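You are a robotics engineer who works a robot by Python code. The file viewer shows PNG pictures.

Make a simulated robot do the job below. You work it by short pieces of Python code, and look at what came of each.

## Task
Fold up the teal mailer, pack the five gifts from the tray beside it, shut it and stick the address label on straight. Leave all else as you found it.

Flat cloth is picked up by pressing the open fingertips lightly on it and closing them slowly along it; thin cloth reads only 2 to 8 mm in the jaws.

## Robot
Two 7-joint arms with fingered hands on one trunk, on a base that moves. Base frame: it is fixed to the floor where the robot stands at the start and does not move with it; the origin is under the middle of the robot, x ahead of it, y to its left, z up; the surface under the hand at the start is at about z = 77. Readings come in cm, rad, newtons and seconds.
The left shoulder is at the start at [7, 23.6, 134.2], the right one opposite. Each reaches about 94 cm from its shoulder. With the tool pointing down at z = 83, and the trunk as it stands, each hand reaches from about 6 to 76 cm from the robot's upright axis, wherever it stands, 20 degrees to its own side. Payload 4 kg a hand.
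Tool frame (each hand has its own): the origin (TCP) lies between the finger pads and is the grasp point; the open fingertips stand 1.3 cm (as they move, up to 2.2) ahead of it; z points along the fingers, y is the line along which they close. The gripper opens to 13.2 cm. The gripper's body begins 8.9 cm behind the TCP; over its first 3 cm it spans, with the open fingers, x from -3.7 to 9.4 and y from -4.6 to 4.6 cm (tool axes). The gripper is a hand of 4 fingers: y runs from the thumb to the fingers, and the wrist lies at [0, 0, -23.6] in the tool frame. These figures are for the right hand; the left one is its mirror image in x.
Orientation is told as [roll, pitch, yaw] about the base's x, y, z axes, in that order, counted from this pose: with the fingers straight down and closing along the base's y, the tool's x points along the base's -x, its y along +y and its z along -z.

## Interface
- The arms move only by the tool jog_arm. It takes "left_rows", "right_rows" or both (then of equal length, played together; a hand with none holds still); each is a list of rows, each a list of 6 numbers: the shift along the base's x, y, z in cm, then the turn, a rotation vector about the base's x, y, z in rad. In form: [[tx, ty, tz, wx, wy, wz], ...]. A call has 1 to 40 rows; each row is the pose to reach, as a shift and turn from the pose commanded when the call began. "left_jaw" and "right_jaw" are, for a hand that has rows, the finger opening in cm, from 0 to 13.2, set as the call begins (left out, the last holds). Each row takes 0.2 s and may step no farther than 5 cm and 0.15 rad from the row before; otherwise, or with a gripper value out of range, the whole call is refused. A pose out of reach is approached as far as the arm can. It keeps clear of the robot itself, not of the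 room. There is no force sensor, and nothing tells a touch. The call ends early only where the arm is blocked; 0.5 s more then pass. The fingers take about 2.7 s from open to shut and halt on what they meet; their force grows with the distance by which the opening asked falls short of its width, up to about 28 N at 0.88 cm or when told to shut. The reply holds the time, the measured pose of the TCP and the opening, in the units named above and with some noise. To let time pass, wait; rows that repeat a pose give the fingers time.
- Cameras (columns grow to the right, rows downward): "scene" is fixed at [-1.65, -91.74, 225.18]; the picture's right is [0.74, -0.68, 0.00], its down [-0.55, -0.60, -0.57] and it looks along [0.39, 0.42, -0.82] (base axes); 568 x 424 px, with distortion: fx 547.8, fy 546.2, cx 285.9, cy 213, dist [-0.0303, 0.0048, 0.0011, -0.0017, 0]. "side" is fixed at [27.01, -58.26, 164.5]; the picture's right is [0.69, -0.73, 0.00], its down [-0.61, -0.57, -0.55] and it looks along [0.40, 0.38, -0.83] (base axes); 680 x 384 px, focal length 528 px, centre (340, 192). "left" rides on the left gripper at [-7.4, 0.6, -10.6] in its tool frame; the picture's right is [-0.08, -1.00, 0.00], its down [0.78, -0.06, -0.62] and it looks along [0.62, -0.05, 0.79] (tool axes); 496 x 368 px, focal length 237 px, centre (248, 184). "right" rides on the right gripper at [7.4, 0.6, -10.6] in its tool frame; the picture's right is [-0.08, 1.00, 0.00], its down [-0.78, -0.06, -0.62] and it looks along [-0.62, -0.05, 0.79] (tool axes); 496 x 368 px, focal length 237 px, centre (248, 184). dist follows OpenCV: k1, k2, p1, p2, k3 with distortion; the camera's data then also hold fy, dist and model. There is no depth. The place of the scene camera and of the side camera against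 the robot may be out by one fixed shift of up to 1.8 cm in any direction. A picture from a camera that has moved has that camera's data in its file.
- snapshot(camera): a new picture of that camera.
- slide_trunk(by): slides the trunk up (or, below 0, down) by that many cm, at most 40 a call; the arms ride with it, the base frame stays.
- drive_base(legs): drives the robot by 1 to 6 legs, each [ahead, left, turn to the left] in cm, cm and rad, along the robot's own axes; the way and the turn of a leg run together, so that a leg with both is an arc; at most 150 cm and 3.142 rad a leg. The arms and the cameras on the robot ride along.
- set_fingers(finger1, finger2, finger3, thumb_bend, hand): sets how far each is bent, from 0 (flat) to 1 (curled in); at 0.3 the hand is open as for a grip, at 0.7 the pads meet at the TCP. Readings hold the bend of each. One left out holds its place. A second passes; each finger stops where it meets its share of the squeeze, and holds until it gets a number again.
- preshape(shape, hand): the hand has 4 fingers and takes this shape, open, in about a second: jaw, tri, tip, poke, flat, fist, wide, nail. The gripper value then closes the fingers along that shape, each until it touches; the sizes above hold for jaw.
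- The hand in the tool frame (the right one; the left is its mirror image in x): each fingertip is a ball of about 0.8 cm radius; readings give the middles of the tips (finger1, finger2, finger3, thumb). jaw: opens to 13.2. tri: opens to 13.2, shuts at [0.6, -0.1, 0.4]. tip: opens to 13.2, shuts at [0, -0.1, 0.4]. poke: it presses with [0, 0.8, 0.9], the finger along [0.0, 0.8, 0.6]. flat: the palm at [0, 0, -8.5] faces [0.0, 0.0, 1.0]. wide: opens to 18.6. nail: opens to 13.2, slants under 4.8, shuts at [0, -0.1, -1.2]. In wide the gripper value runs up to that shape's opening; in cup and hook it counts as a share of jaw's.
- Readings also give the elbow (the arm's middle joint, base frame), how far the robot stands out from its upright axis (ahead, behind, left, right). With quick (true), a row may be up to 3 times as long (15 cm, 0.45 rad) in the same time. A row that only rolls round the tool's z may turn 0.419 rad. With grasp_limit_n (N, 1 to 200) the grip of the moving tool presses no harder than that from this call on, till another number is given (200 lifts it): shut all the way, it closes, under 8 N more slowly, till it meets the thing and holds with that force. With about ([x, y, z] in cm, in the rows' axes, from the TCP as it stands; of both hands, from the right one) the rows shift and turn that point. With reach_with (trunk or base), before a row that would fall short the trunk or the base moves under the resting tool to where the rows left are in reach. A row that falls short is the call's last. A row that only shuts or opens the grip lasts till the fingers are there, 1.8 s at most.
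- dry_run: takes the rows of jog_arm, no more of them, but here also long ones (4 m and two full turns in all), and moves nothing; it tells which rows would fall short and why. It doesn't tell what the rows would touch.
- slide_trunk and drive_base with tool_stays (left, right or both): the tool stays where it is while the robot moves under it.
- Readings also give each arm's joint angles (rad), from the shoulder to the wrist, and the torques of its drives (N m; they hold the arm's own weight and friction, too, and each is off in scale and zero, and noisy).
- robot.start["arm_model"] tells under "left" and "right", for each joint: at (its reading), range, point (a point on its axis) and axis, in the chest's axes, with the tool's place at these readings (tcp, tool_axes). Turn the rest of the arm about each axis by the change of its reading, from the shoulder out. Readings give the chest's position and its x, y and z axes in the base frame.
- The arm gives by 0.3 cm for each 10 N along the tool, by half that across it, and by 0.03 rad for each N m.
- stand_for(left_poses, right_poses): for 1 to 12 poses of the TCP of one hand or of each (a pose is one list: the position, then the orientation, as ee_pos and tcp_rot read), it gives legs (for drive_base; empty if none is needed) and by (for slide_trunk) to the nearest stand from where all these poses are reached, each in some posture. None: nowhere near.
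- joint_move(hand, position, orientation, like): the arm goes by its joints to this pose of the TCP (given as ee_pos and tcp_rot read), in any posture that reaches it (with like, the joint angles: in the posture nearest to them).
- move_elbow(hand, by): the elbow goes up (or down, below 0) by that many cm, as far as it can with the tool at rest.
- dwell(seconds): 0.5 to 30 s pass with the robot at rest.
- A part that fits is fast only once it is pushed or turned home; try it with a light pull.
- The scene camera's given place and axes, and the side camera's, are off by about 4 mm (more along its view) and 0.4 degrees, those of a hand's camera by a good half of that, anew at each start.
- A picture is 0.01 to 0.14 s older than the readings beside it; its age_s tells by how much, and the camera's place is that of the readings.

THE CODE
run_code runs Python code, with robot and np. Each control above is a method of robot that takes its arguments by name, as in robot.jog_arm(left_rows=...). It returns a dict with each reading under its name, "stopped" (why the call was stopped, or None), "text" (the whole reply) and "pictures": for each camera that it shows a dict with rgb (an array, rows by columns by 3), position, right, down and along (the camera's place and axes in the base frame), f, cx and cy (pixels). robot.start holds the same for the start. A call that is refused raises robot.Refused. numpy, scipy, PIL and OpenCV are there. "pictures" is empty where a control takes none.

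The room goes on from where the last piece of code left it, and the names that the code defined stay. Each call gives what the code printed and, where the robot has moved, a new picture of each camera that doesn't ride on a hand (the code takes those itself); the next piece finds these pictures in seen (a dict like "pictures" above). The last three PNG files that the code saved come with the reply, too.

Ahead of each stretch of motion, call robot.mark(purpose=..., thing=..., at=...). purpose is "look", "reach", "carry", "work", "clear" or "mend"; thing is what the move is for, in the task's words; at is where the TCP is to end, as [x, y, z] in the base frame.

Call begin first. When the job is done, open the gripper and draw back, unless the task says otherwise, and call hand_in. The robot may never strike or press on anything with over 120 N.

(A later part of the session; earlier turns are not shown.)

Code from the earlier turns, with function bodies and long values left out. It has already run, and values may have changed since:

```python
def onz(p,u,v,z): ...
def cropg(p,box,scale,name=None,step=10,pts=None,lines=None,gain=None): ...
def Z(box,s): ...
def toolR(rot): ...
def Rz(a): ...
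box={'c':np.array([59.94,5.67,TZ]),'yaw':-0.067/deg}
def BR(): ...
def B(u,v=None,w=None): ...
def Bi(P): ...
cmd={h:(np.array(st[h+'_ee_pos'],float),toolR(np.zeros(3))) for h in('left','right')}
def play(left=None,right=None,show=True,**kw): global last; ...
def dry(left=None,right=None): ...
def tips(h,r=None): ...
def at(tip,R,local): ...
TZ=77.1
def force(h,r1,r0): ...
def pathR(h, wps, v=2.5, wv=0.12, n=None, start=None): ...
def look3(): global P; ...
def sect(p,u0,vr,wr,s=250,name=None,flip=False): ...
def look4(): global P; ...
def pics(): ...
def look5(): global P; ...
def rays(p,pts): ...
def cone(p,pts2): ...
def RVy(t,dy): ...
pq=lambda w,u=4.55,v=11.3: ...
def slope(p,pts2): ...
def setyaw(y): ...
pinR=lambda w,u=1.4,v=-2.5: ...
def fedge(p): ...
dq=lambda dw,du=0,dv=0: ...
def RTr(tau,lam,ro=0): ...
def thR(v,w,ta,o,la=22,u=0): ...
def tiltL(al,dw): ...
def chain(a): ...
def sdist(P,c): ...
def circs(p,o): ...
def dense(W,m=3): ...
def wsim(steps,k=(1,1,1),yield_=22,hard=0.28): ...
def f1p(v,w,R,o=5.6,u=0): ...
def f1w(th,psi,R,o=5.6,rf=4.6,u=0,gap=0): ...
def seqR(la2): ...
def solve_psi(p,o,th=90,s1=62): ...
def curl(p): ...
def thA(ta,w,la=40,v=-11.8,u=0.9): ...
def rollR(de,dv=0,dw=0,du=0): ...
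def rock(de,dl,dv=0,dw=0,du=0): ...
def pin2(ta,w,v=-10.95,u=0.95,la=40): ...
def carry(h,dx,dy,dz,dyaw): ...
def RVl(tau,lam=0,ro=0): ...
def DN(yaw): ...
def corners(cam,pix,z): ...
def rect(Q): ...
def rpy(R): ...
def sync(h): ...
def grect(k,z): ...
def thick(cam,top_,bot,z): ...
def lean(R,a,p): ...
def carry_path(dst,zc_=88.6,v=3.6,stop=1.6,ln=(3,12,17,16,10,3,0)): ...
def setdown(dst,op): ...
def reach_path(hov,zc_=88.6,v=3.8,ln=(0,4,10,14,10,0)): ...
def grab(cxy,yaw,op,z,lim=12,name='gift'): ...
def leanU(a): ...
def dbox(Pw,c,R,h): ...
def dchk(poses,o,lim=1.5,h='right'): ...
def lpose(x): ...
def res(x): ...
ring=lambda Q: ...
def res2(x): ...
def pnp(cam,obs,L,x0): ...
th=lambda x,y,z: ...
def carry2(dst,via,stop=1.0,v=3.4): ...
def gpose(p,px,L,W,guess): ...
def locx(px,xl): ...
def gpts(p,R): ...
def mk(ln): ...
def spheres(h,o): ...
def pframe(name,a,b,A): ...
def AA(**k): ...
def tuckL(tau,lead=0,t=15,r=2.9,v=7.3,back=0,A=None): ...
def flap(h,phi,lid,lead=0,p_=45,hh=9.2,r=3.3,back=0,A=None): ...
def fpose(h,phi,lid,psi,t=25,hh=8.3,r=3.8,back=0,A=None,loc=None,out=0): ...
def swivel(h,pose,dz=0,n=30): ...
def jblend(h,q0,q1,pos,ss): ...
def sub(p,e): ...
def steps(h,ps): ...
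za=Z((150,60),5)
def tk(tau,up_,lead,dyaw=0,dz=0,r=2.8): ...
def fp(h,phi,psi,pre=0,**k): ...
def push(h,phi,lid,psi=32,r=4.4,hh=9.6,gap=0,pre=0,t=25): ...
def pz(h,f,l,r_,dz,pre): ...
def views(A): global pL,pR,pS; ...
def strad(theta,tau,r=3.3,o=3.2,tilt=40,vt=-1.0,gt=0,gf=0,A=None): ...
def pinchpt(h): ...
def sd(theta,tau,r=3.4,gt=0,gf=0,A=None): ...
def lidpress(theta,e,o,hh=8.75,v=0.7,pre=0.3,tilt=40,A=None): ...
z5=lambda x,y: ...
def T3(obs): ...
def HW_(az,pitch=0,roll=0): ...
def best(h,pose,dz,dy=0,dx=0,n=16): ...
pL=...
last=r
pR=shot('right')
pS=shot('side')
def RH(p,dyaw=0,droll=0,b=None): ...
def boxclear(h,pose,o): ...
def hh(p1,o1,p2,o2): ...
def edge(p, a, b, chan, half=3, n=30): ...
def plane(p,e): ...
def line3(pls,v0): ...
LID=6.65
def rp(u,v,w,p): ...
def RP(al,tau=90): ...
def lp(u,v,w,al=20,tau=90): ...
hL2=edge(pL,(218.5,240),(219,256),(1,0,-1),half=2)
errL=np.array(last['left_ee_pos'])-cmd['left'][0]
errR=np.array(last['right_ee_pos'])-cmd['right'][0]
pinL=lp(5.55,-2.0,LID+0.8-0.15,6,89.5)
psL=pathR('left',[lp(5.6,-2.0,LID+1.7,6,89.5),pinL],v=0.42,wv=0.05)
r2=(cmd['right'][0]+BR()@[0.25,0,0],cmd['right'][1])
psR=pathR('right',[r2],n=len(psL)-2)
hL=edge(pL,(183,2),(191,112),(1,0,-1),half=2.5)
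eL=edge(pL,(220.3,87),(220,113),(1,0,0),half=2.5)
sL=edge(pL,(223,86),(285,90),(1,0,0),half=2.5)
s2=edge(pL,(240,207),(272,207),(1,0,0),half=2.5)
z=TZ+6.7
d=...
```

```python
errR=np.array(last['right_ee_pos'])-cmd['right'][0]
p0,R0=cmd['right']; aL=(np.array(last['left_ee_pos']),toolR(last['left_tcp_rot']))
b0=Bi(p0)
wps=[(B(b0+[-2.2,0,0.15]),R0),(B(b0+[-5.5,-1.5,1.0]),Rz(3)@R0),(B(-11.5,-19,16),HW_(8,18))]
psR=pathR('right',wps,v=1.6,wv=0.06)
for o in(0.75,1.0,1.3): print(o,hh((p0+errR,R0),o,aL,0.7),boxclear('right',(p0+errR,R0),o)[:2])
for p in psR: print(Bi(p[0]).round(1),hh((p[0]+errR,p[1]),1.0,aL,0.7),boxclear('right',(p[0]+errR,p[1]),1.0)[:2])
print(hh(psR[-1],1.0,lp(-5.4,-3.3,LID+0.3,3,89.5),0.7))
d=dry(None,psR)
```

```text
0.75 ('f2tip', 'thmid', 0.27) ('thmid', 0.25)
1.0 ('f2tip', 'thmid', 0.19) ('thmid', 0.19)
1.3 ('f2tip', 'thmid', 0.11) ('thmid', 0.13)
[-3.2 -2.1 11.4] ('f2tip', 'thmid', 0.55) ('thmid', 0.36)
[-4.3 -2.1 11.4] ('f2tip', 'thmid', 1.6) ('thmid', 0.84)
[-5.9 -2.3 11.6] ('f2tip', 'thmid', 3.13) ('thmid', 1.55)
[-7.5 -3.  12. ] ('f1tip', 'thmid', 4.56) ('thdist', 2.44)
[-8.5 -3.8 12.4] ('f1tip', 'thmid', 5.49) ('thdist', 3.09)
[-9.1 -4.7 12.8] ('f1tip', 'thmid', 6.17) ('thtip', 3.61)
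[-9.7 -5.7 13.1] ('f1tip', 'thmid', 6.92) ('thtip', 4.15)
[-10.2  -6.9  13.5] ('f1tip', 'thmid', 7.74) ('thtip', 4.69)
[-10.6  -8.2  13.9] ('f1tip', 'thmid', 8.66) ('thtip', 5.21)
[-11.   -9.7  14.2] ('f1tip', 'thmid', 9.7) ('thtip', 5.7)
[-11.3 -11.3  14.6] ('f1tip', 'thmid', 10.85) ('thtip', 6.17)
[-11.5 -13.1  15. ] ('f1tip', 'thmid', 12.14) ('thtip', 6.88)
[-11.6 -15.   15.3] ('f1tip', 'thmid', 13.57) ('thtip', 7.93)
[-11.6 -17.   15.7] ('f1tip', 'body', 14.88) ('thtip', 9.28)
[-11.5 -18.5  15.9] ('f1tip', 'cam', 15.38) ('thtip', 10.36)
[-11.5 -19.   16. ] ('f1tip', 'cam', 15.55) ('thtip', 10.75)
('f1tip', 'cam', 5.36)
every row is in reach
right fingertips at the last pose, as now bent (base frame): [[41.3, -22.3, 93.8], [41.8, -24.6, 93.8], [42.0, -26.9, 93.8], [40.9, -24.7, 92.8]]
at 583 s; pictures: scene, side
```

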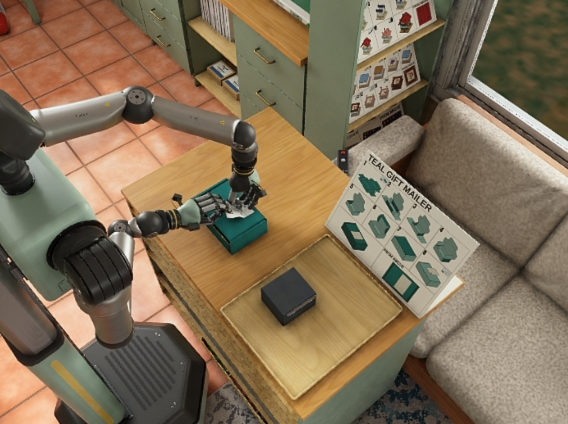

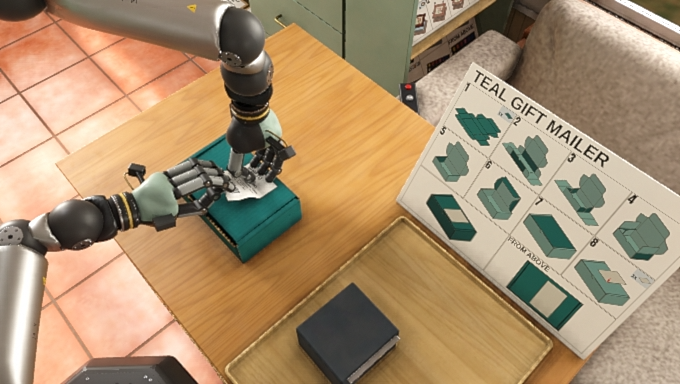

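```python
robot.mark(purpose='clear',thing='address label',at=[float(x) for x in wps[1][0]])
r0=last
r=play(None,[cmd['right']],right_jaw=1.0,show=False)
print(r['right_fingertips'],r['right_width'],r['right_shape'],force('left',r,r0).round(1),force('right',r,r0).round(1))
if r['right_fingertips'][3][1]<-1.0 and r['right_fingertips'][1][1]>0.95:
    r=play(None,pathR('right',wps[:2],v=1.3,wv=0.06))
    print(r['right_fingertips'],force('left',r,r0).round(1),force('right',r,r0).round(1))
views(None)
```

```text
[[2.38, 1.12, 0.42], [-0.01, 1.41, 0.57], [-2.28, 1.08, 0.54], [-0.01, -0.69, -0.02]] 0.89 jaw [-0.5  0.4 -1.9] [-0.8 -0.   0.7]
at 584 s; pictures: scene, side, a.png, b.png, c.png
```

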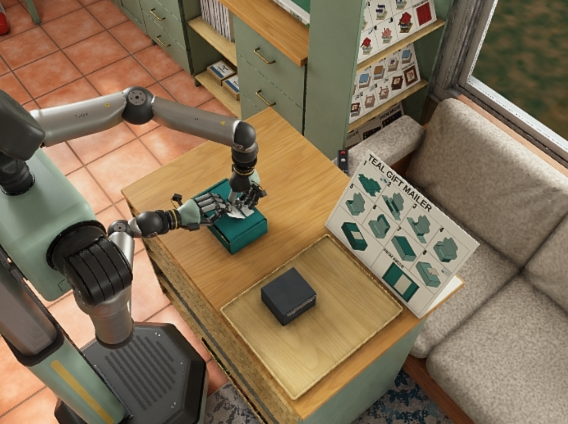

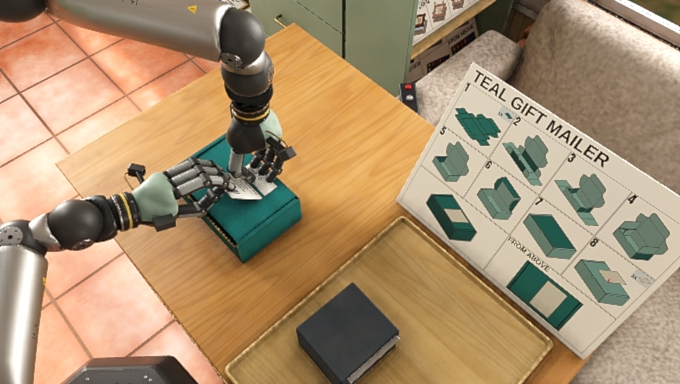

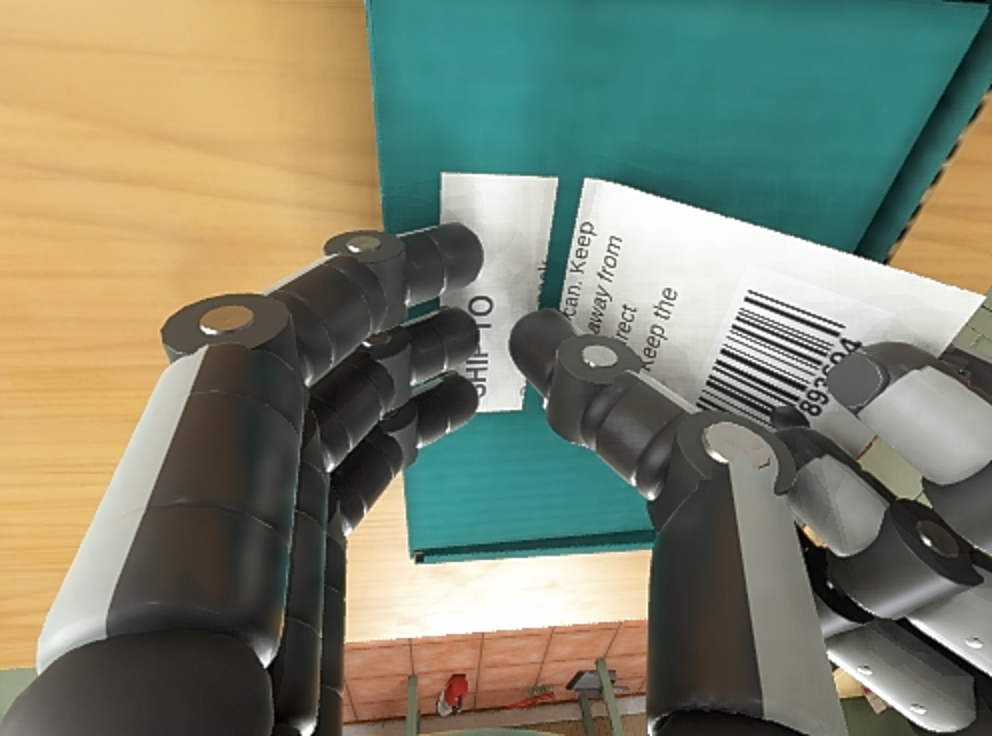

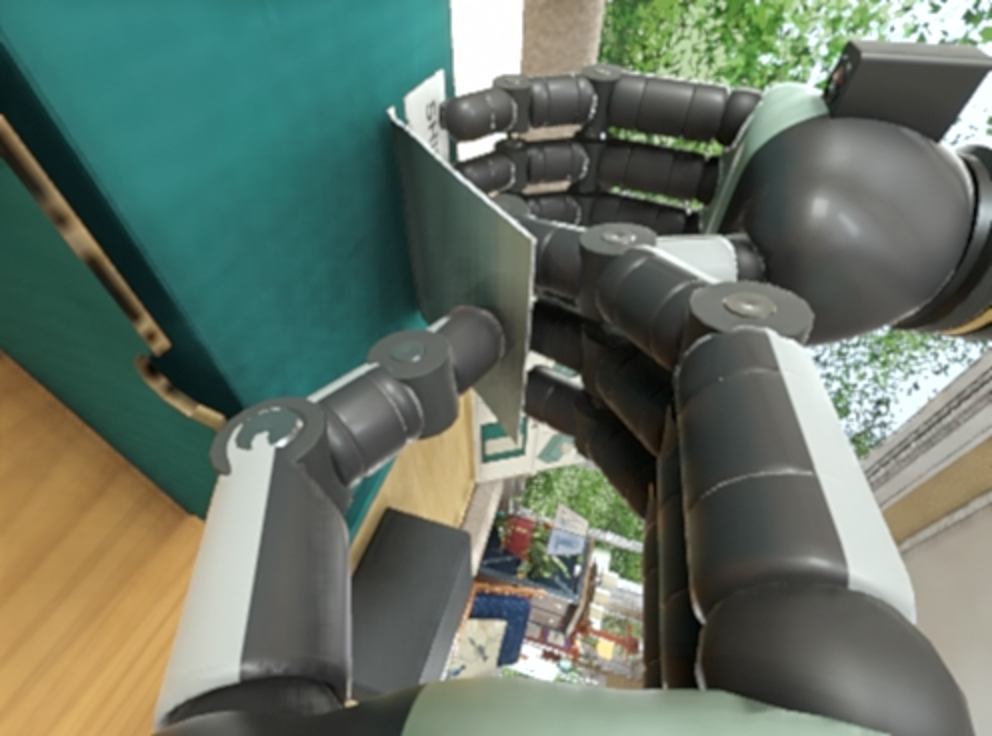

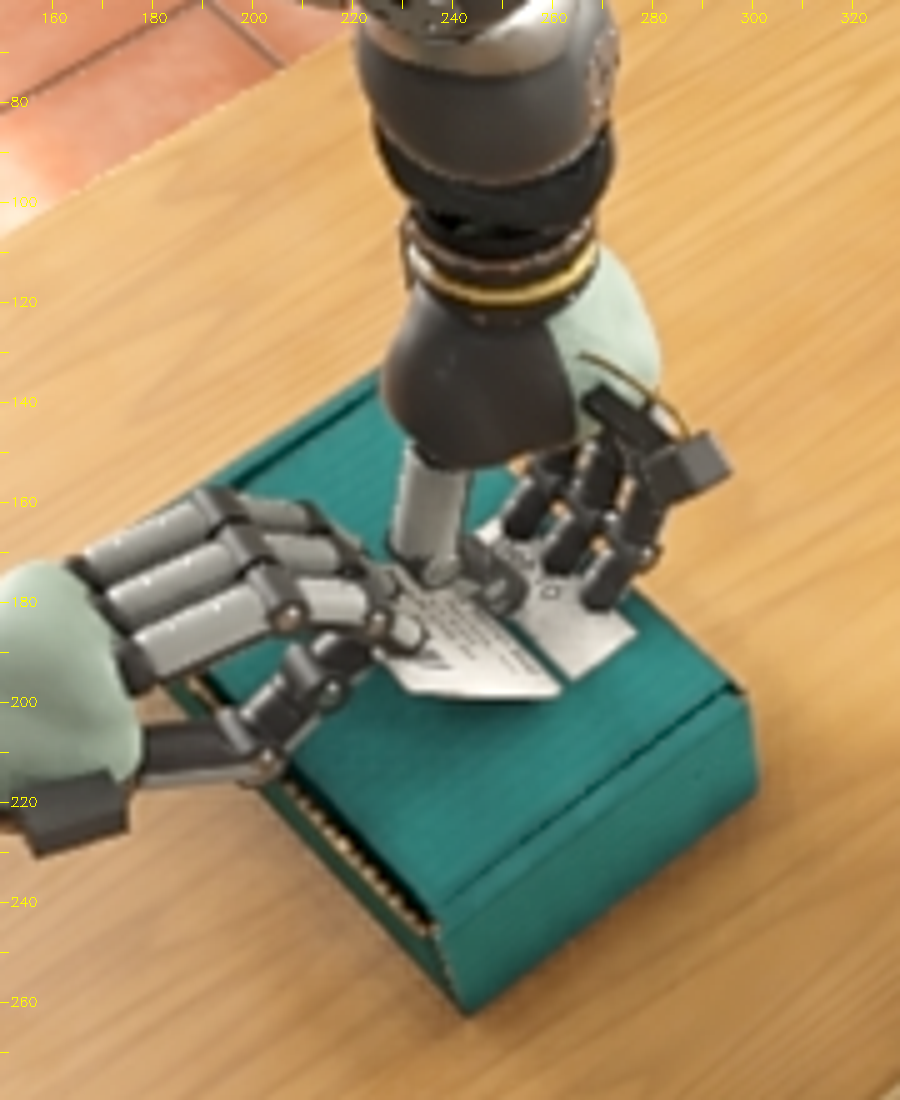

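```python
views(None)
cropg(pL,(200,70,380,220),6,'a.png',step=10)
cropg(pR,(180,20,290,230),5,'b.png',step=10,gain=0.8)
cropg(pS,(220,160,290,210),14,'c.png',step=10)
z=TZ+6.7
for uv in((278.5,89),(293,89.5),(261.5,205),(220.5,86)): print(Bi(onz(pL,*uv,z)).round(2))
s=robot.snapshot(camera='right'); print({k:v for k,v in s.items() if 'finger' in k or 'width' in k or 'clock' in k})
```

```text
[ 3.   -5.87  6.7 ]
[ 2.28 -5.88  6.7 ]
[3.01 1.75 6.7 ]
[ 5.77 -5.9   6.7 ]
{}
at 584 s; pictures: a.png, b.png, c.png
```

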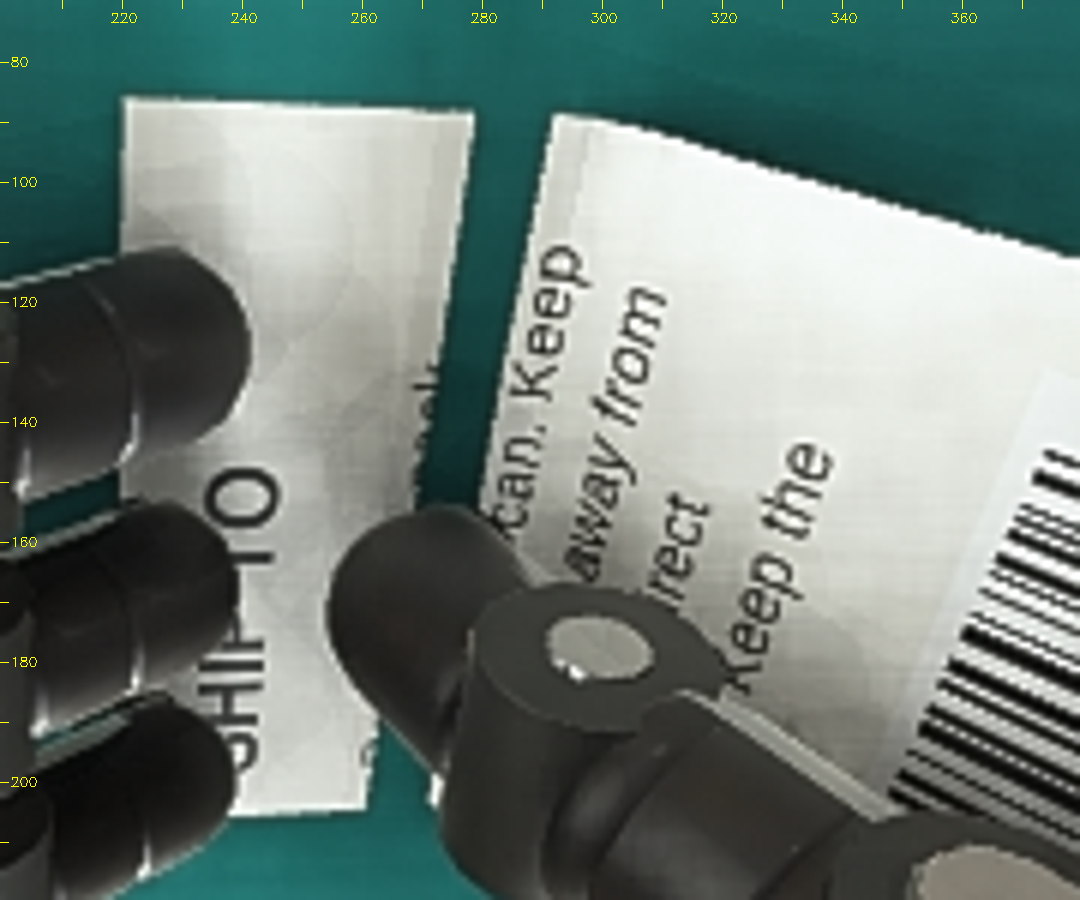

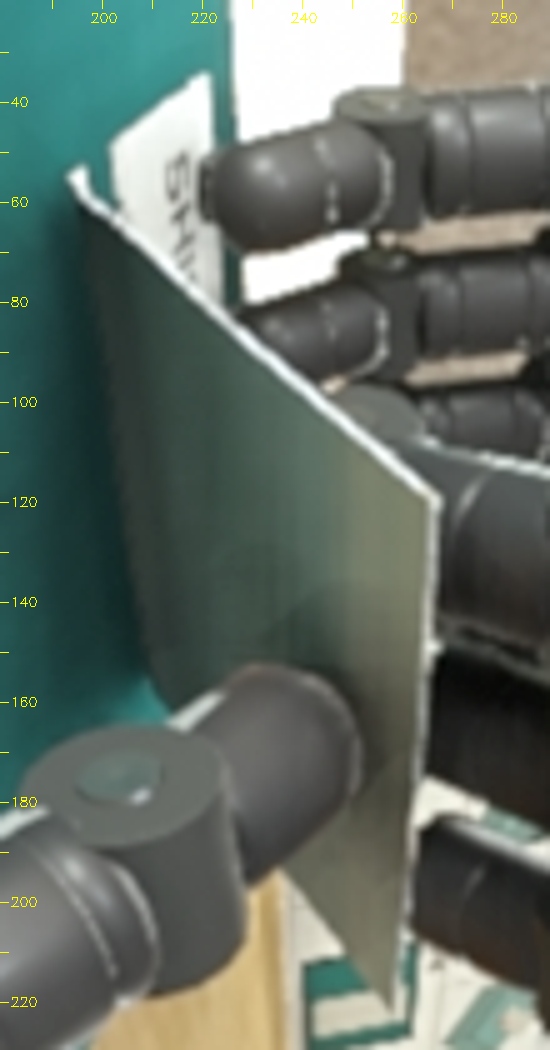

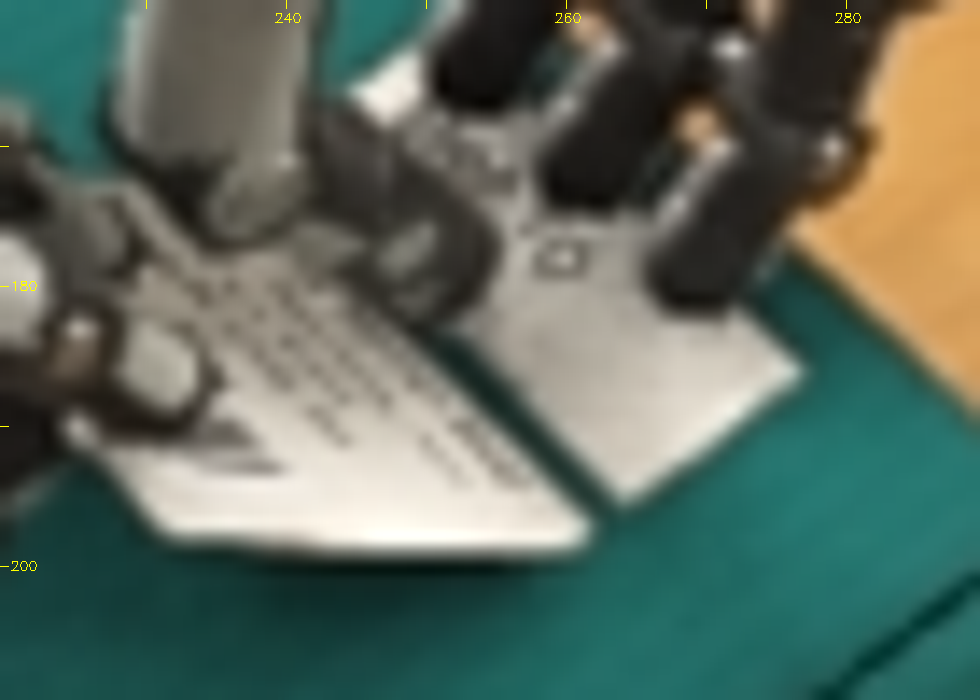

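```python
robot.mark(purpose='clear',thing='address label',at=[float(x) for x in wps[1][0]])
r=play(None,pathR('right',wps[:2],v=1.2,wv=0.06))
print(r['right_fingertips'],force('left',r,r0).round(1),force('right',r,r0).round(1))
views(None)
```

```text
right pos [45.08 -9.67 89.34] err [ 0.17  0.09 -0.11] roterr [-0.005  0.001  0.002] w 0.7 box [-8.18 -3.57 12.24]
   q [-0.286, -0.023, -0.991, 1.957, 1.222, -0.154, -0.45] tau [1.69, -7.31, -0.38, 6.45, -0.23, 0.51, -0.03]
['clock: 585.8', "right joints allow a turn about the tool's z of: [0.873, -2.443]"]
[[2.38, 1.12, 0.42], [-0.01, 1.41, 0.57], [-2.28, 1.08, 0.54], [-0.01, -0.5, 0.05]] [-0.  -1.4 -1.7] [ 4.8 -0.2  0.8]
at 586 s; pictures: scene, side, a.png, b.png, c.png
```

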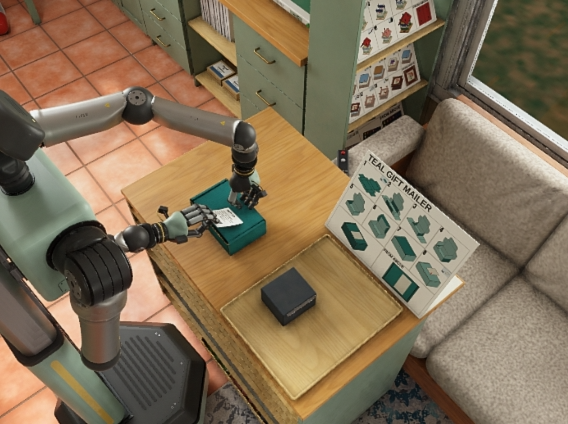

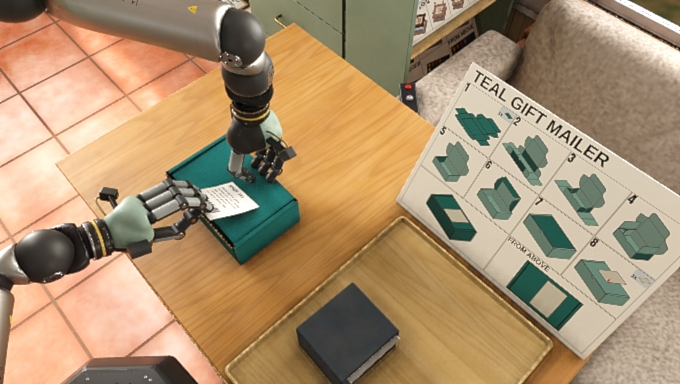

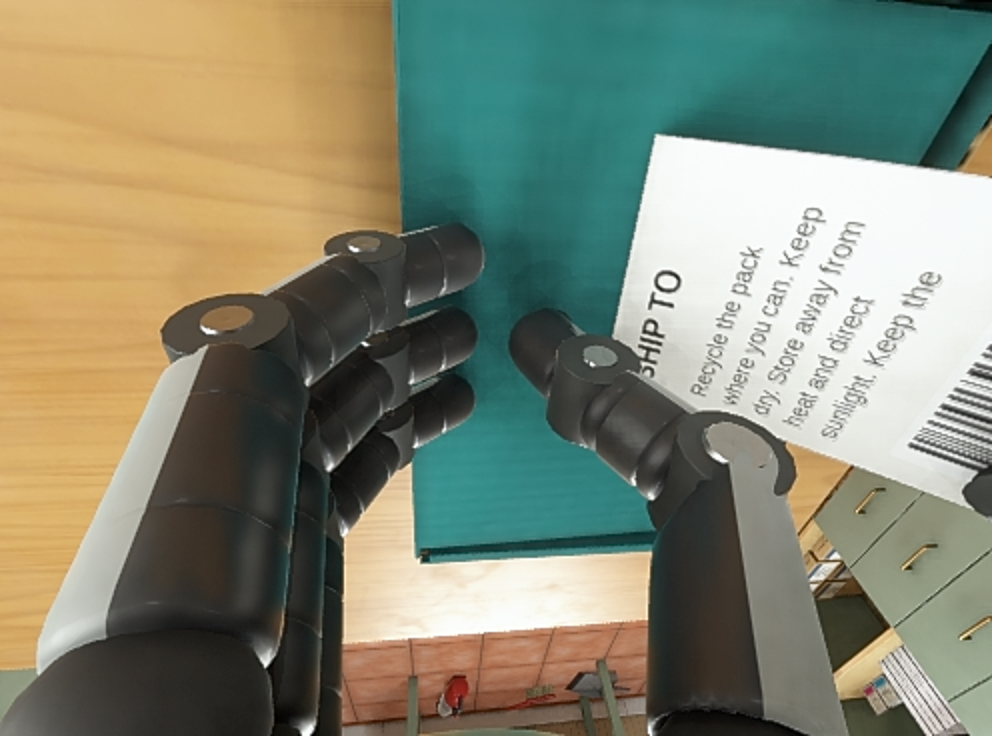

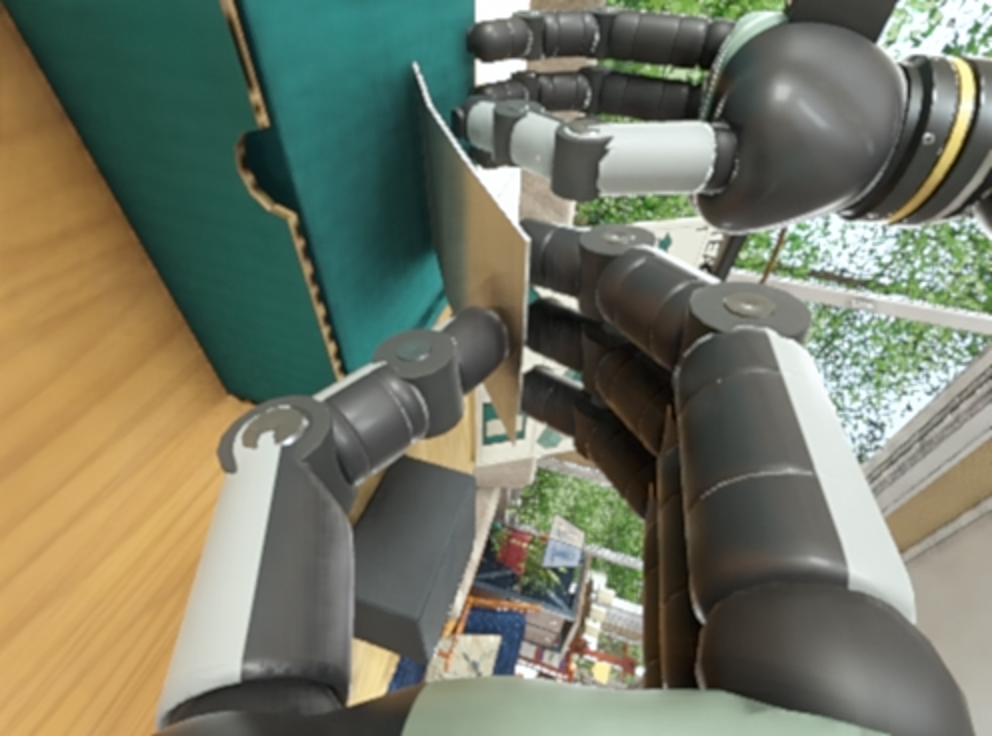

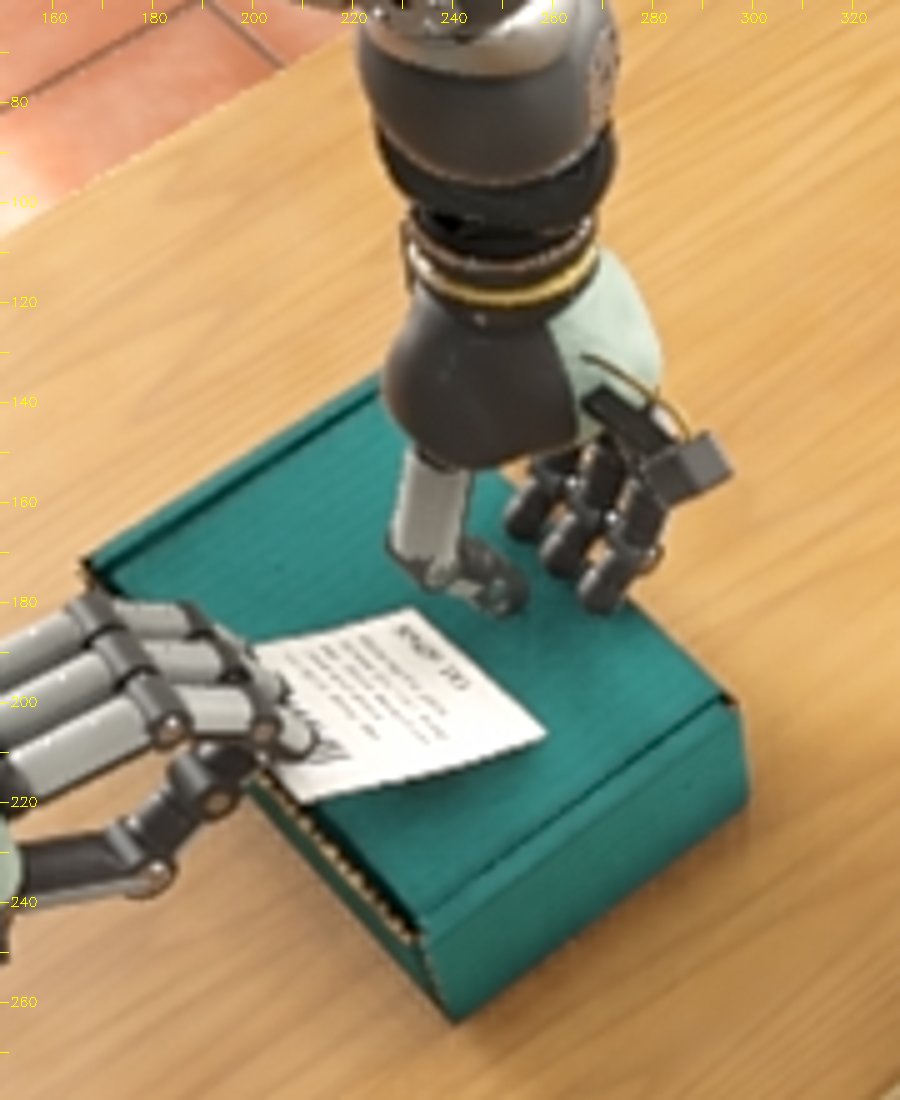

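```python
cropg(pS,(160,150,310,275),7,'a.png',step=10)
cropg(pL,(280,30,496,290),4,'b.png',step=10)
cropg(pR,(170,10,290,240),5,'c.png',step=10,gain=0.8)
print(last['text'])
```

```text
clock: 585.8
left_ee_pos: [57.81, -9.03, 85.34]
left_tcp_rot: [-0.102, -0.012, -1.641]
left_width: 0.77
left_shape: jaw
left_bend: [0.68, 0.67, 0.68, 0.68]
left_fingertips: [[-2.27, 1.24, 0.62], [0.02, 1.23, 0.62], [2.31, 1.18, 0.49], [0.08, -1.28, 0.44]]
left_joint angles: [1.531, -0.173, -2.007, 0.82, -1.288, 0.337, 2.532]
left_joint torques: [21.72, 0.04, 5.37, -3.08, -0.34, -0.09, 0.05]
left_elbow: [40.55, 7.94, 124.57]
right_ee_pos: [45.08, -9.67, 89.34]
right_tcp_rot: [1.269, -0.136, -1.747]
right_width: 0.7
right_shape: jaw
right_bend: [0.69, 0.66, 0.68, 0.72]
right_fingertips: [[2.38, 1.12, 0.42], [-0.01, 1.41, 0.57], [-2.28, 1.08, 0.54], [-0.01, -0.5, 0.05]]
right_joint angles: [-0.286, -0.023, -0.991, 1.957, 1.222, -0.154, -0.45]
right_joint torques: [1.69, -7.31, -0.38, 6.45, -0.23, 0.51, -0.03]
right_elbow: [-1.1, -27.01, 93.64]
right joints allow a turn about the tool's z of: [0.873, -2.443]
trunk travel left (down, up): [-75.3, 18.7]
robot x, y, heading: [-0.05, -6.93, -0.0]
stands out: [65.9, 28.8, 32.6, 28.7]
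chest position: [0.31, -4.48, 127.64]
chest axes: [[1.0, -0.0024, -0.0024], [0.0023, 0.9998, -0.0182], [0.0024, 0.0182, 0.9998]]
at 586 s; pictures: a.png, b.png, c.png
```

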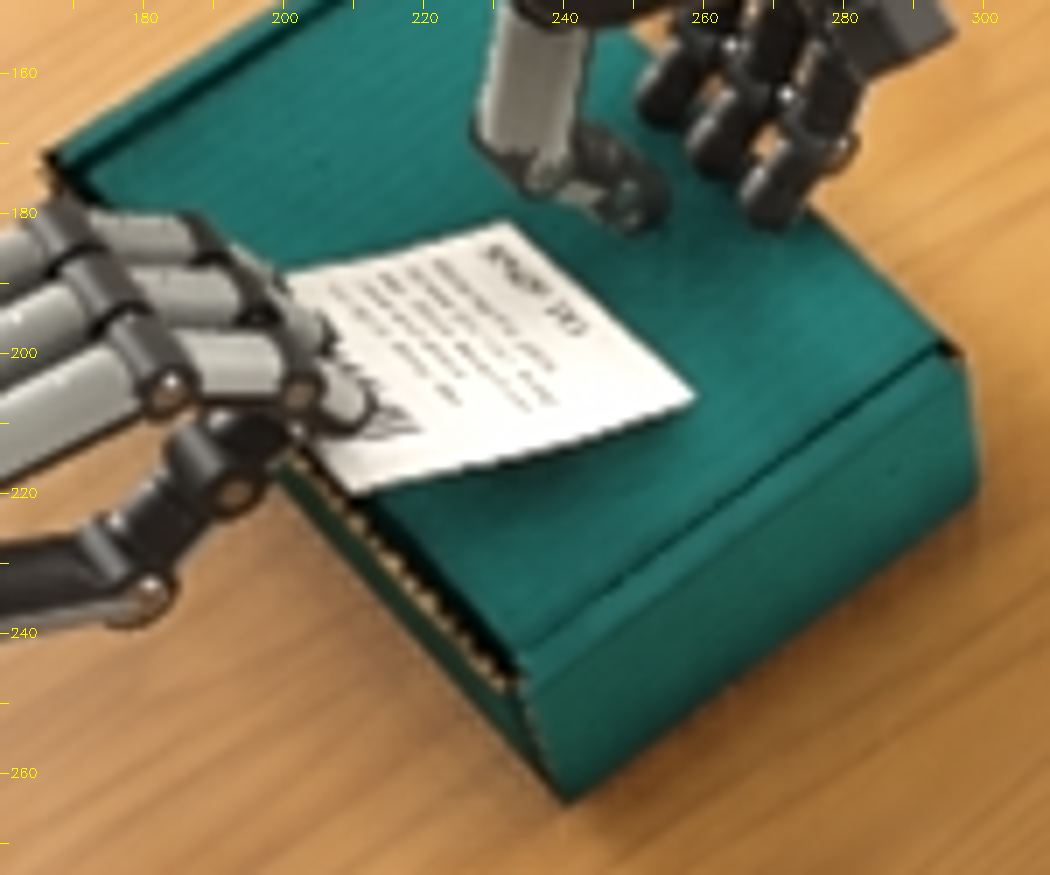

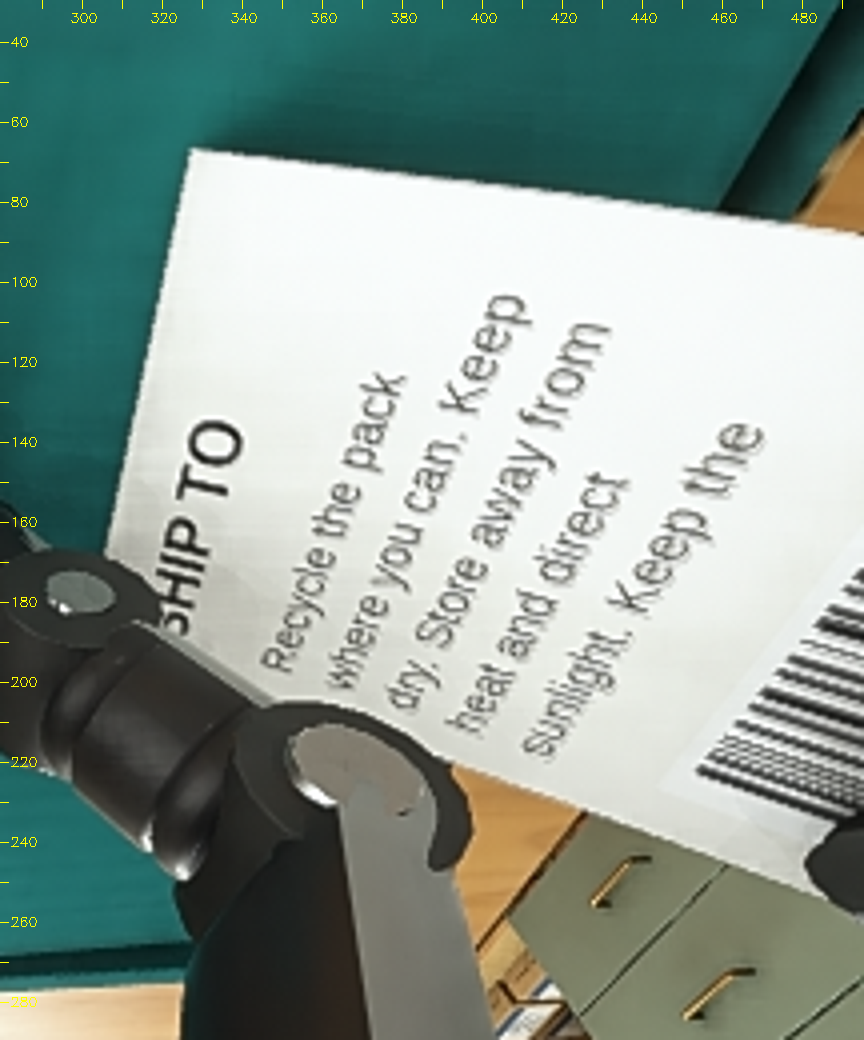

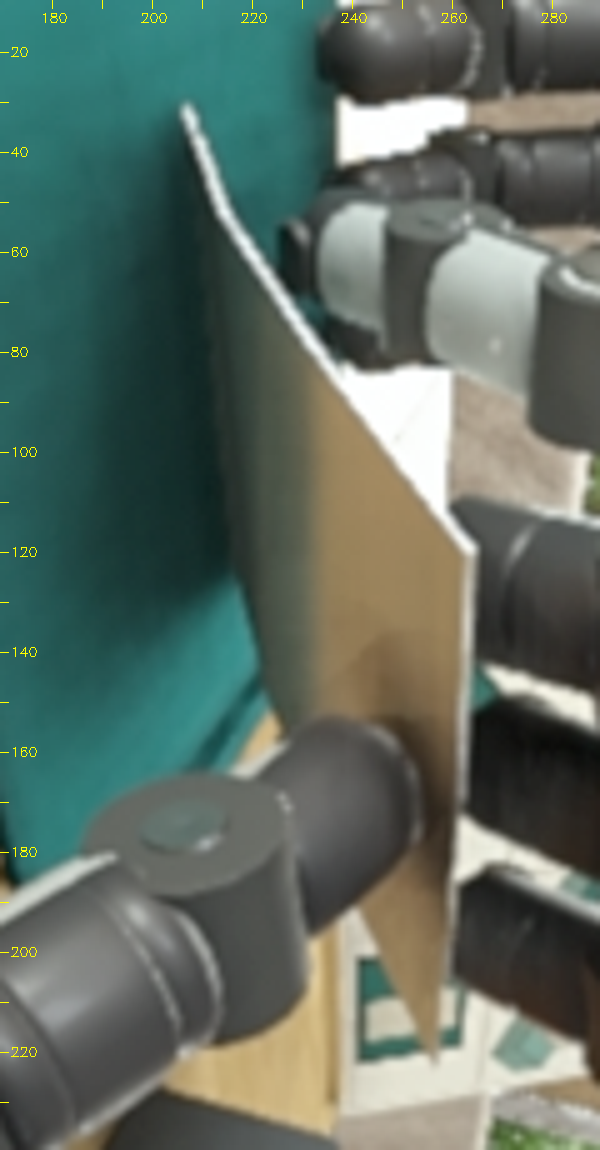

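```python
zs=Z((160,150),7); zl=Z((280,30),4); zh=Z((170,10),5)
z=TZ+6.55
hL=edge(pL,(196.5,2),(201,112),(1,0,-1),half=2.5); hL2=edge(pL,(206,225),(207.5,272),(1,0,-1),half=2.5); wl=edge(pL,(214,280.5),(322,275.5),(1,0,-1),half=2.5)
for nm,e in(('hinge',hL),('hinge2',hL2),('left wall',wl)):
    a_,b_=Bi(onz(pL,*e[0],z)),Bi(onz(pL,*e[1],z)); d=b_-a_; print(nm,e[2],a_.round(2),b_.round(2),((np.degrees(np.arctan2(d[1],d[0]))+45)%90-45).round(2))
# the same edges before the shift, for comparison: hinge u=7.22 at v=-8.9 and -4.6
pr=np.array(last['right_ee_pos']); Rr=toolR(last['right_tcp_rot'])
cor={}
for nm,ob in dict(FL=[(pS,zs(508,220),1),(pR,zh(187,102),1)],FR=[(pS,zs(697,397),1),(pL,zl(190,148),1)],NR=[(pS,zs(353,495),1),(pR,zh(437,1068),1)]).items():
    x,f=T3(ob); cor[nm]=x; print(nm,Bi(x).round(2),'tool',((x-pr)@Rr).round(2),f)
eL=edge(pL,zl(190,150),zl(105,550),(1,0,0)); a_,b_=Bi(onz(pL,*eL[0],TZ+6.8)),Bi(onz(pL,*eL[1],TZ+6.8)); d=b_-a_; print('far',a_.round(2),b_.round(2),np.degrees(np.arctan2(-d[0],d[1])).round(2))
for nm,uv,w in(('front right foot',zs(568,803),0),('back right foot',zs(980,485),0),('front left top',zs(42,157),6.7),('back right top',zs(962,352),6.6)):
    print(nm,Bi(onz(pS,*uv,TZ+w)).round(2))
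for nm,uv,w in(('old front right foot',za(470,1016),0),('old back right foot',za(760,785),0),('old front left top',za(86,560),6.7),('old back right top',za(747,692),6.6)):
    print(nm,Bi(onz(pS,*uv,TZ+w)).round(2))
```

```text
hinge 0.1 [ 6.79 -9.06  6.55] [ 6.85 -4.68  6.55] -0.78
hinge2 0.23 [6.91 3.6  6.55] [7.02 9.55 6.55] -1.01
left wall 0.16 [ 6.43 11.04  6.55] [-3.86 11.17  6.55] -0.7
FL [0.34 0.53 6.54] tool [ 5.75 -2.36  9.12] [ 0.2  1.9  0.5 -0.5]
FR [ 0.82 -7.03  6.5 ] tool [-1.63 -2.97 10.7 ] [0.8 0.4 0.1 0.2]
NR [-8.74 -7.4  13.14] tool [-3.95  0.31 -0.23] [-0.2  0.7  0.2 -0.2]
far [ 0.95 -7.07  6.8 ] [ 0.71 -1.53  6.8 ] 2.46
front right foot [ -7.49 -10.53   0.  ]
back right foot [  6.53 -10.64   0.  ]
front left top [-7.33 11.03  6.7 ]
back right top [  6.59 -10.54   6.6 ]
old front right foot [ -6.93 -10.65   0.  ]
old back right foot [  7.14 -10.52   0.  ]
old front left top [-7.11 10.96  6.7 ]
old back right top [  7.11 -10.48   6.6 ]
at 586 s; pictures: none, as the robot has not moved
```

```python
box['c']=box['c']+BR()@[-0.33,0,0]; box['yaw']-=0.85
LID=6.7
errR=np.array([0.27,0.15,-0.16]); errL=np.array([0.02,0.05,0.13]); PIN=np.array([0.0,0.45,0.3])
def rp(u,v,w,p,dy=0.2):
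    P,R=at(B(u,v,w),RH(p,dy),PIN); return (P-errR,R)
print('pinch now',Bi(pr+Rr@PIN).round(2))
vv=-1.95
W=[rp(-6.2,-3.0,LID+6.9,9,2.5),rp(-2.3,vv,LID+6.9,4.5),rp(-2.0,vv,LID+5.8,10.5),rp(-2.35,vv,LID+4.85,18.5),rp(-2.7,vv,LID+3.95,27)]
psR=pathR('right',W,v=0.9,wv=0.06)
F2=np.array([0.0,1.2,0.58])
WL=[lp(6.6,-2,LID+2.8,5,89.5),lp(7.7,-2,LID+4.7,3,89.5),lp(7.5,-2,LID+4.5,3,89.5),lp(6.2,-2,LID+2.3,6,89.5)]
n=len(psR)
up=pathR('left',WL[:2],n=7); dn=pathR('left',[WL[3]],n=8,start=up[-1])
psL=up+[up[-1]]*(n+1-15)+dn; PR=[cmd['right']]+psR
print(n,steps('right',PR),steps('left',psL))
for i in range(len(PR)):
    a_=(PR[i][0]+errR,PR[i][1]); b_=(psL[i][0]+errL,psL[i][1]); nm,S=spheres('left',0.75); P=Bi(b_[0]+S[:,:3]@b_[1].T)
    pn=Bi(a_[0]+a_[1]@PIN); hgt=min(pn[2]-LID,6.2); fe=np.array([pn[0]+np.sqrt(10.15**2-hgt**2),-2,pn[2]-hgt])
    uu=P[:,0]; top=pn[2]+(fe[2]-pn[2])*(uu-pn[0])/(fe[0]-pn[0])
    m=(np.abs(P[:,1]+2)<3.9+S[:,3])&(uu<fe[0]+0.8)&(uu>pn[0]-2)
    print(i,pn.round(1),Bi(b_[0]).round(1),hh(a_,0.3,b_,0.75),boxclear('right',a_,0.3)[:2],'over label',(P[m,2]-S[m,3]-top[m]).min().round(1) if m.any() else None)
a_=(PR[-1][0]+errR,PR[-1][1]); pl_=lp(5.7,-2,LID+0.9,6,89.5)
for o in(2.2,2.6,3.0): print(o,hh(a_,o,(pl_[0]+errL,pl_[1]),0.75),boxclear('right',a_,o)[:2])
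d=dry(psL,PR)
```

```text
pinch now [-7.38 -3.68 12.58]
16 (0.07371624782983391, 1.1202077754602013) (0.01381457949830042, 0.7947772485749884)
0 [-7.3 -3.6 12.5] [ 4.9 -2.   8.2] ('f1tip', 'thmid', 5.62) ('thdist', 3.18) over label 4.1
1 [-7.2 -3.6 12.7] [ 5. -2.  9.] ('f1tip', 'thmid', 5.75) ('thdist', 3.26) over label 5.4
2 [-7.  -3.4 13.1] [ 5.3 -2.   9.7] ('f1tip', 'thmid', 5.77) ('thdist', 3.43) over label 6.1
3 [-6.5 -3.2 13.5] [ 5.6 -2.  10.5] ('f1tip', 'thmid', 5.64) ('thmid', 3.4) over label 6.2
4 [-6.  -2.9 13.6] [ 5.9 -2.  11.2] ('f1tip', 'thmid', 5.52) ('thmid', 3.05) over label 6.2
5 [-5.1 -2.6 13.6] [ 6.4 -2.  11.8] ('f1tip', 'thmid', 5.21) ('thmid', 2.44) over label 6.0
6 [-4.  -2.3 13.6] [ 6.5 -2.  12. ] ('f1tip', 'thmid', 4.51) ('thmid', 1.72) over label 4.8
7 [-3.  -2.1 13.6] [ 6.5 -2.  12. ] ('f2tip', 'thmid', 3.61) ('thmid', 1.28) over label 3.5
8 [-2.4 -2.  13.6] [ 6.5 -2.  12. ] ('f2tip', 'thmid', 3.05) ('thmid', 1.2) over label 3.0
9 [-2.1 -1.9 13.3] [ 6.5 -2.  11.9] ('f2tip', 'thmid', 2.9) ('thmid', 1.0) over label 3.0
10 [-2.  -1.9 12.5] [ 6.3 -2.  11.6] ('f2dist', 'thmid', 2.91) ('thmid', 0.63) over label 2.7
11 [-2.1 -1.9 12.1] [ 6.  -2.  11.2] ('f2dist', 'thmid', 2.84) ('thmid', 0.51) over label 2.2
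12 [-2.3 -1.9 11.7] [ 5.8 -2.  10.9] ('f2dist', 'thmid', 2.79) ('thmid', 0.54) over label 1.8
13 [-2.4 -1.9 11.3] [ 5.6 -2.  10.5] ('f2dist', 'thmid', 2.69) ('thmid', 0.64) over label 1.4
14 [-2.6 -1.9 11. ] [ 5.3 -2.  10.1] ('f2dist', 'thmid', 2.55) ('thmid', 0.7) over label 1.1
15 [-2.7 -1.9 10.7] [ 5.1 -2.   9.8] ('f2dist', 'thmid', 2.38) ('thmid', 0.71) over label 0.7
16 [-2.7 -1.9 10.7] [ 5.1 -2.   9.7] ('f2dist', 'thmid', 2.31) ('thmid', 0.72) over label 0.6
2.2 ('f2tip', 'thmid', 0.69) ('thmid', 0.28)
2.6 ('f2tip', 'thmid', 0.54) ('thmid', 0.16)
3.0 ('f2tip', 'thmid', 0.39) ('thmid', 0.05)
every row is in reach
left fingertips at the last pose, as now bent (base frame): [[58.9, -11.4, 86.2], [59.1, -9.1, 86.1], [59.3, -6.8, 86.2], [56.6, -8.9, 86.6]]
right fingertips at the last pose, as now bent (base frame): [[51.1, -6.1, 88.0], [50.9, -8.4, 88.5], [50.2, -10.6, 88.7], [49.5, -8.3, 87.0]]
at 586 s; pictures: scene, side
```

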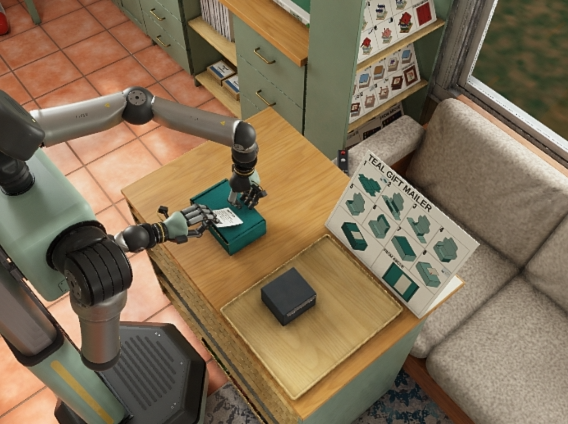

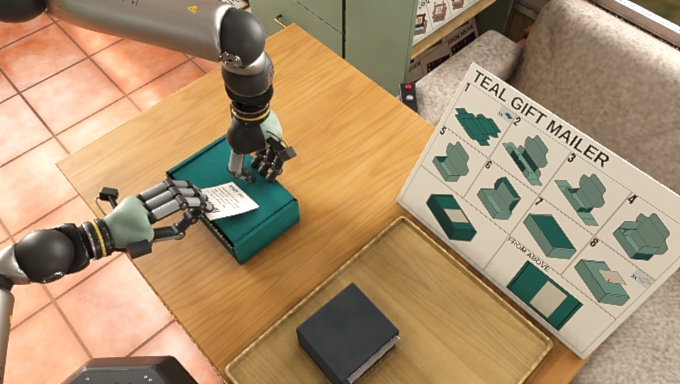

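```python
W[-1]=rp(-2.7,vv,LID+3.95,28.5); W[-2]=rp(-2.35,vv,LID+4.85,19)
psR=pathR('right',W,v=0.9,wv=0.06); n=len(psR)
psL=up+[up[-1]]*(n+1-15)+dn; PR=[cmd['right']]+psR
print(steps('right',PR))
robot.mark(purpose='mend',thing='address label',at=[float(x) for x in PR[-1][0]])
r=play(psL,PR)
print(r['right_fingertips'],r['right_width'],r['left_fingertips'])
views(None)
```

```text
(0.06831472945530226, 1.070142101986206)
left pos [57.96 -9.09 86.78] err [-0.06 -0.04  0.11] roterr [-0.    -0.003  0.001] w 0.71 box [ 5.   -2.09  9.68]
   q [1.553, -0.171, -1.984, 0.827, -1.318, 0.339, 2.52] tau [24.4, 0.5, 6.6, -3.09, -0.29, -0.04, 0.16]
right pos [49.94 -8.29 87.74] err [0.39 0.14 0.08] roterr [-0.003 -0.054  0.011] w 0.69 box [-3.06 -1.92 10.64]
   q [-0.07, -0.112, -0.998, 1.806, 1.391, -0.389, -0.487] tau [5.23, -10.26, 0.33, 5.96, -0.36, 0.55, 0.05]
['clock: 590.3', "right hand out of reach, approached as far as the arm can: row 18 (row 18: the arm would meet the robot's body; short by 0.2 cm and 0.052 rad)", "left joints allow a turn about the tool's z of: [5.934, -0.524]", "right joints allow a turn about the tool's z of: [0.0, -2.443]"]
[[2.38, 1.12, 0.42], [-0.01, 1.41, 0.57], [-2.28, 1.08, 0.54], [-0.01, -0.5, 0.05]] 0.69 [[-2.27, 1.24, 0.62], [0.02, 1.23, 0.62], [2.31, 1.18, 0.49], [0.08, -1.28, 0.44]]
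at 590 s; pictures: scene, side, a.png, b.png, c.png
```

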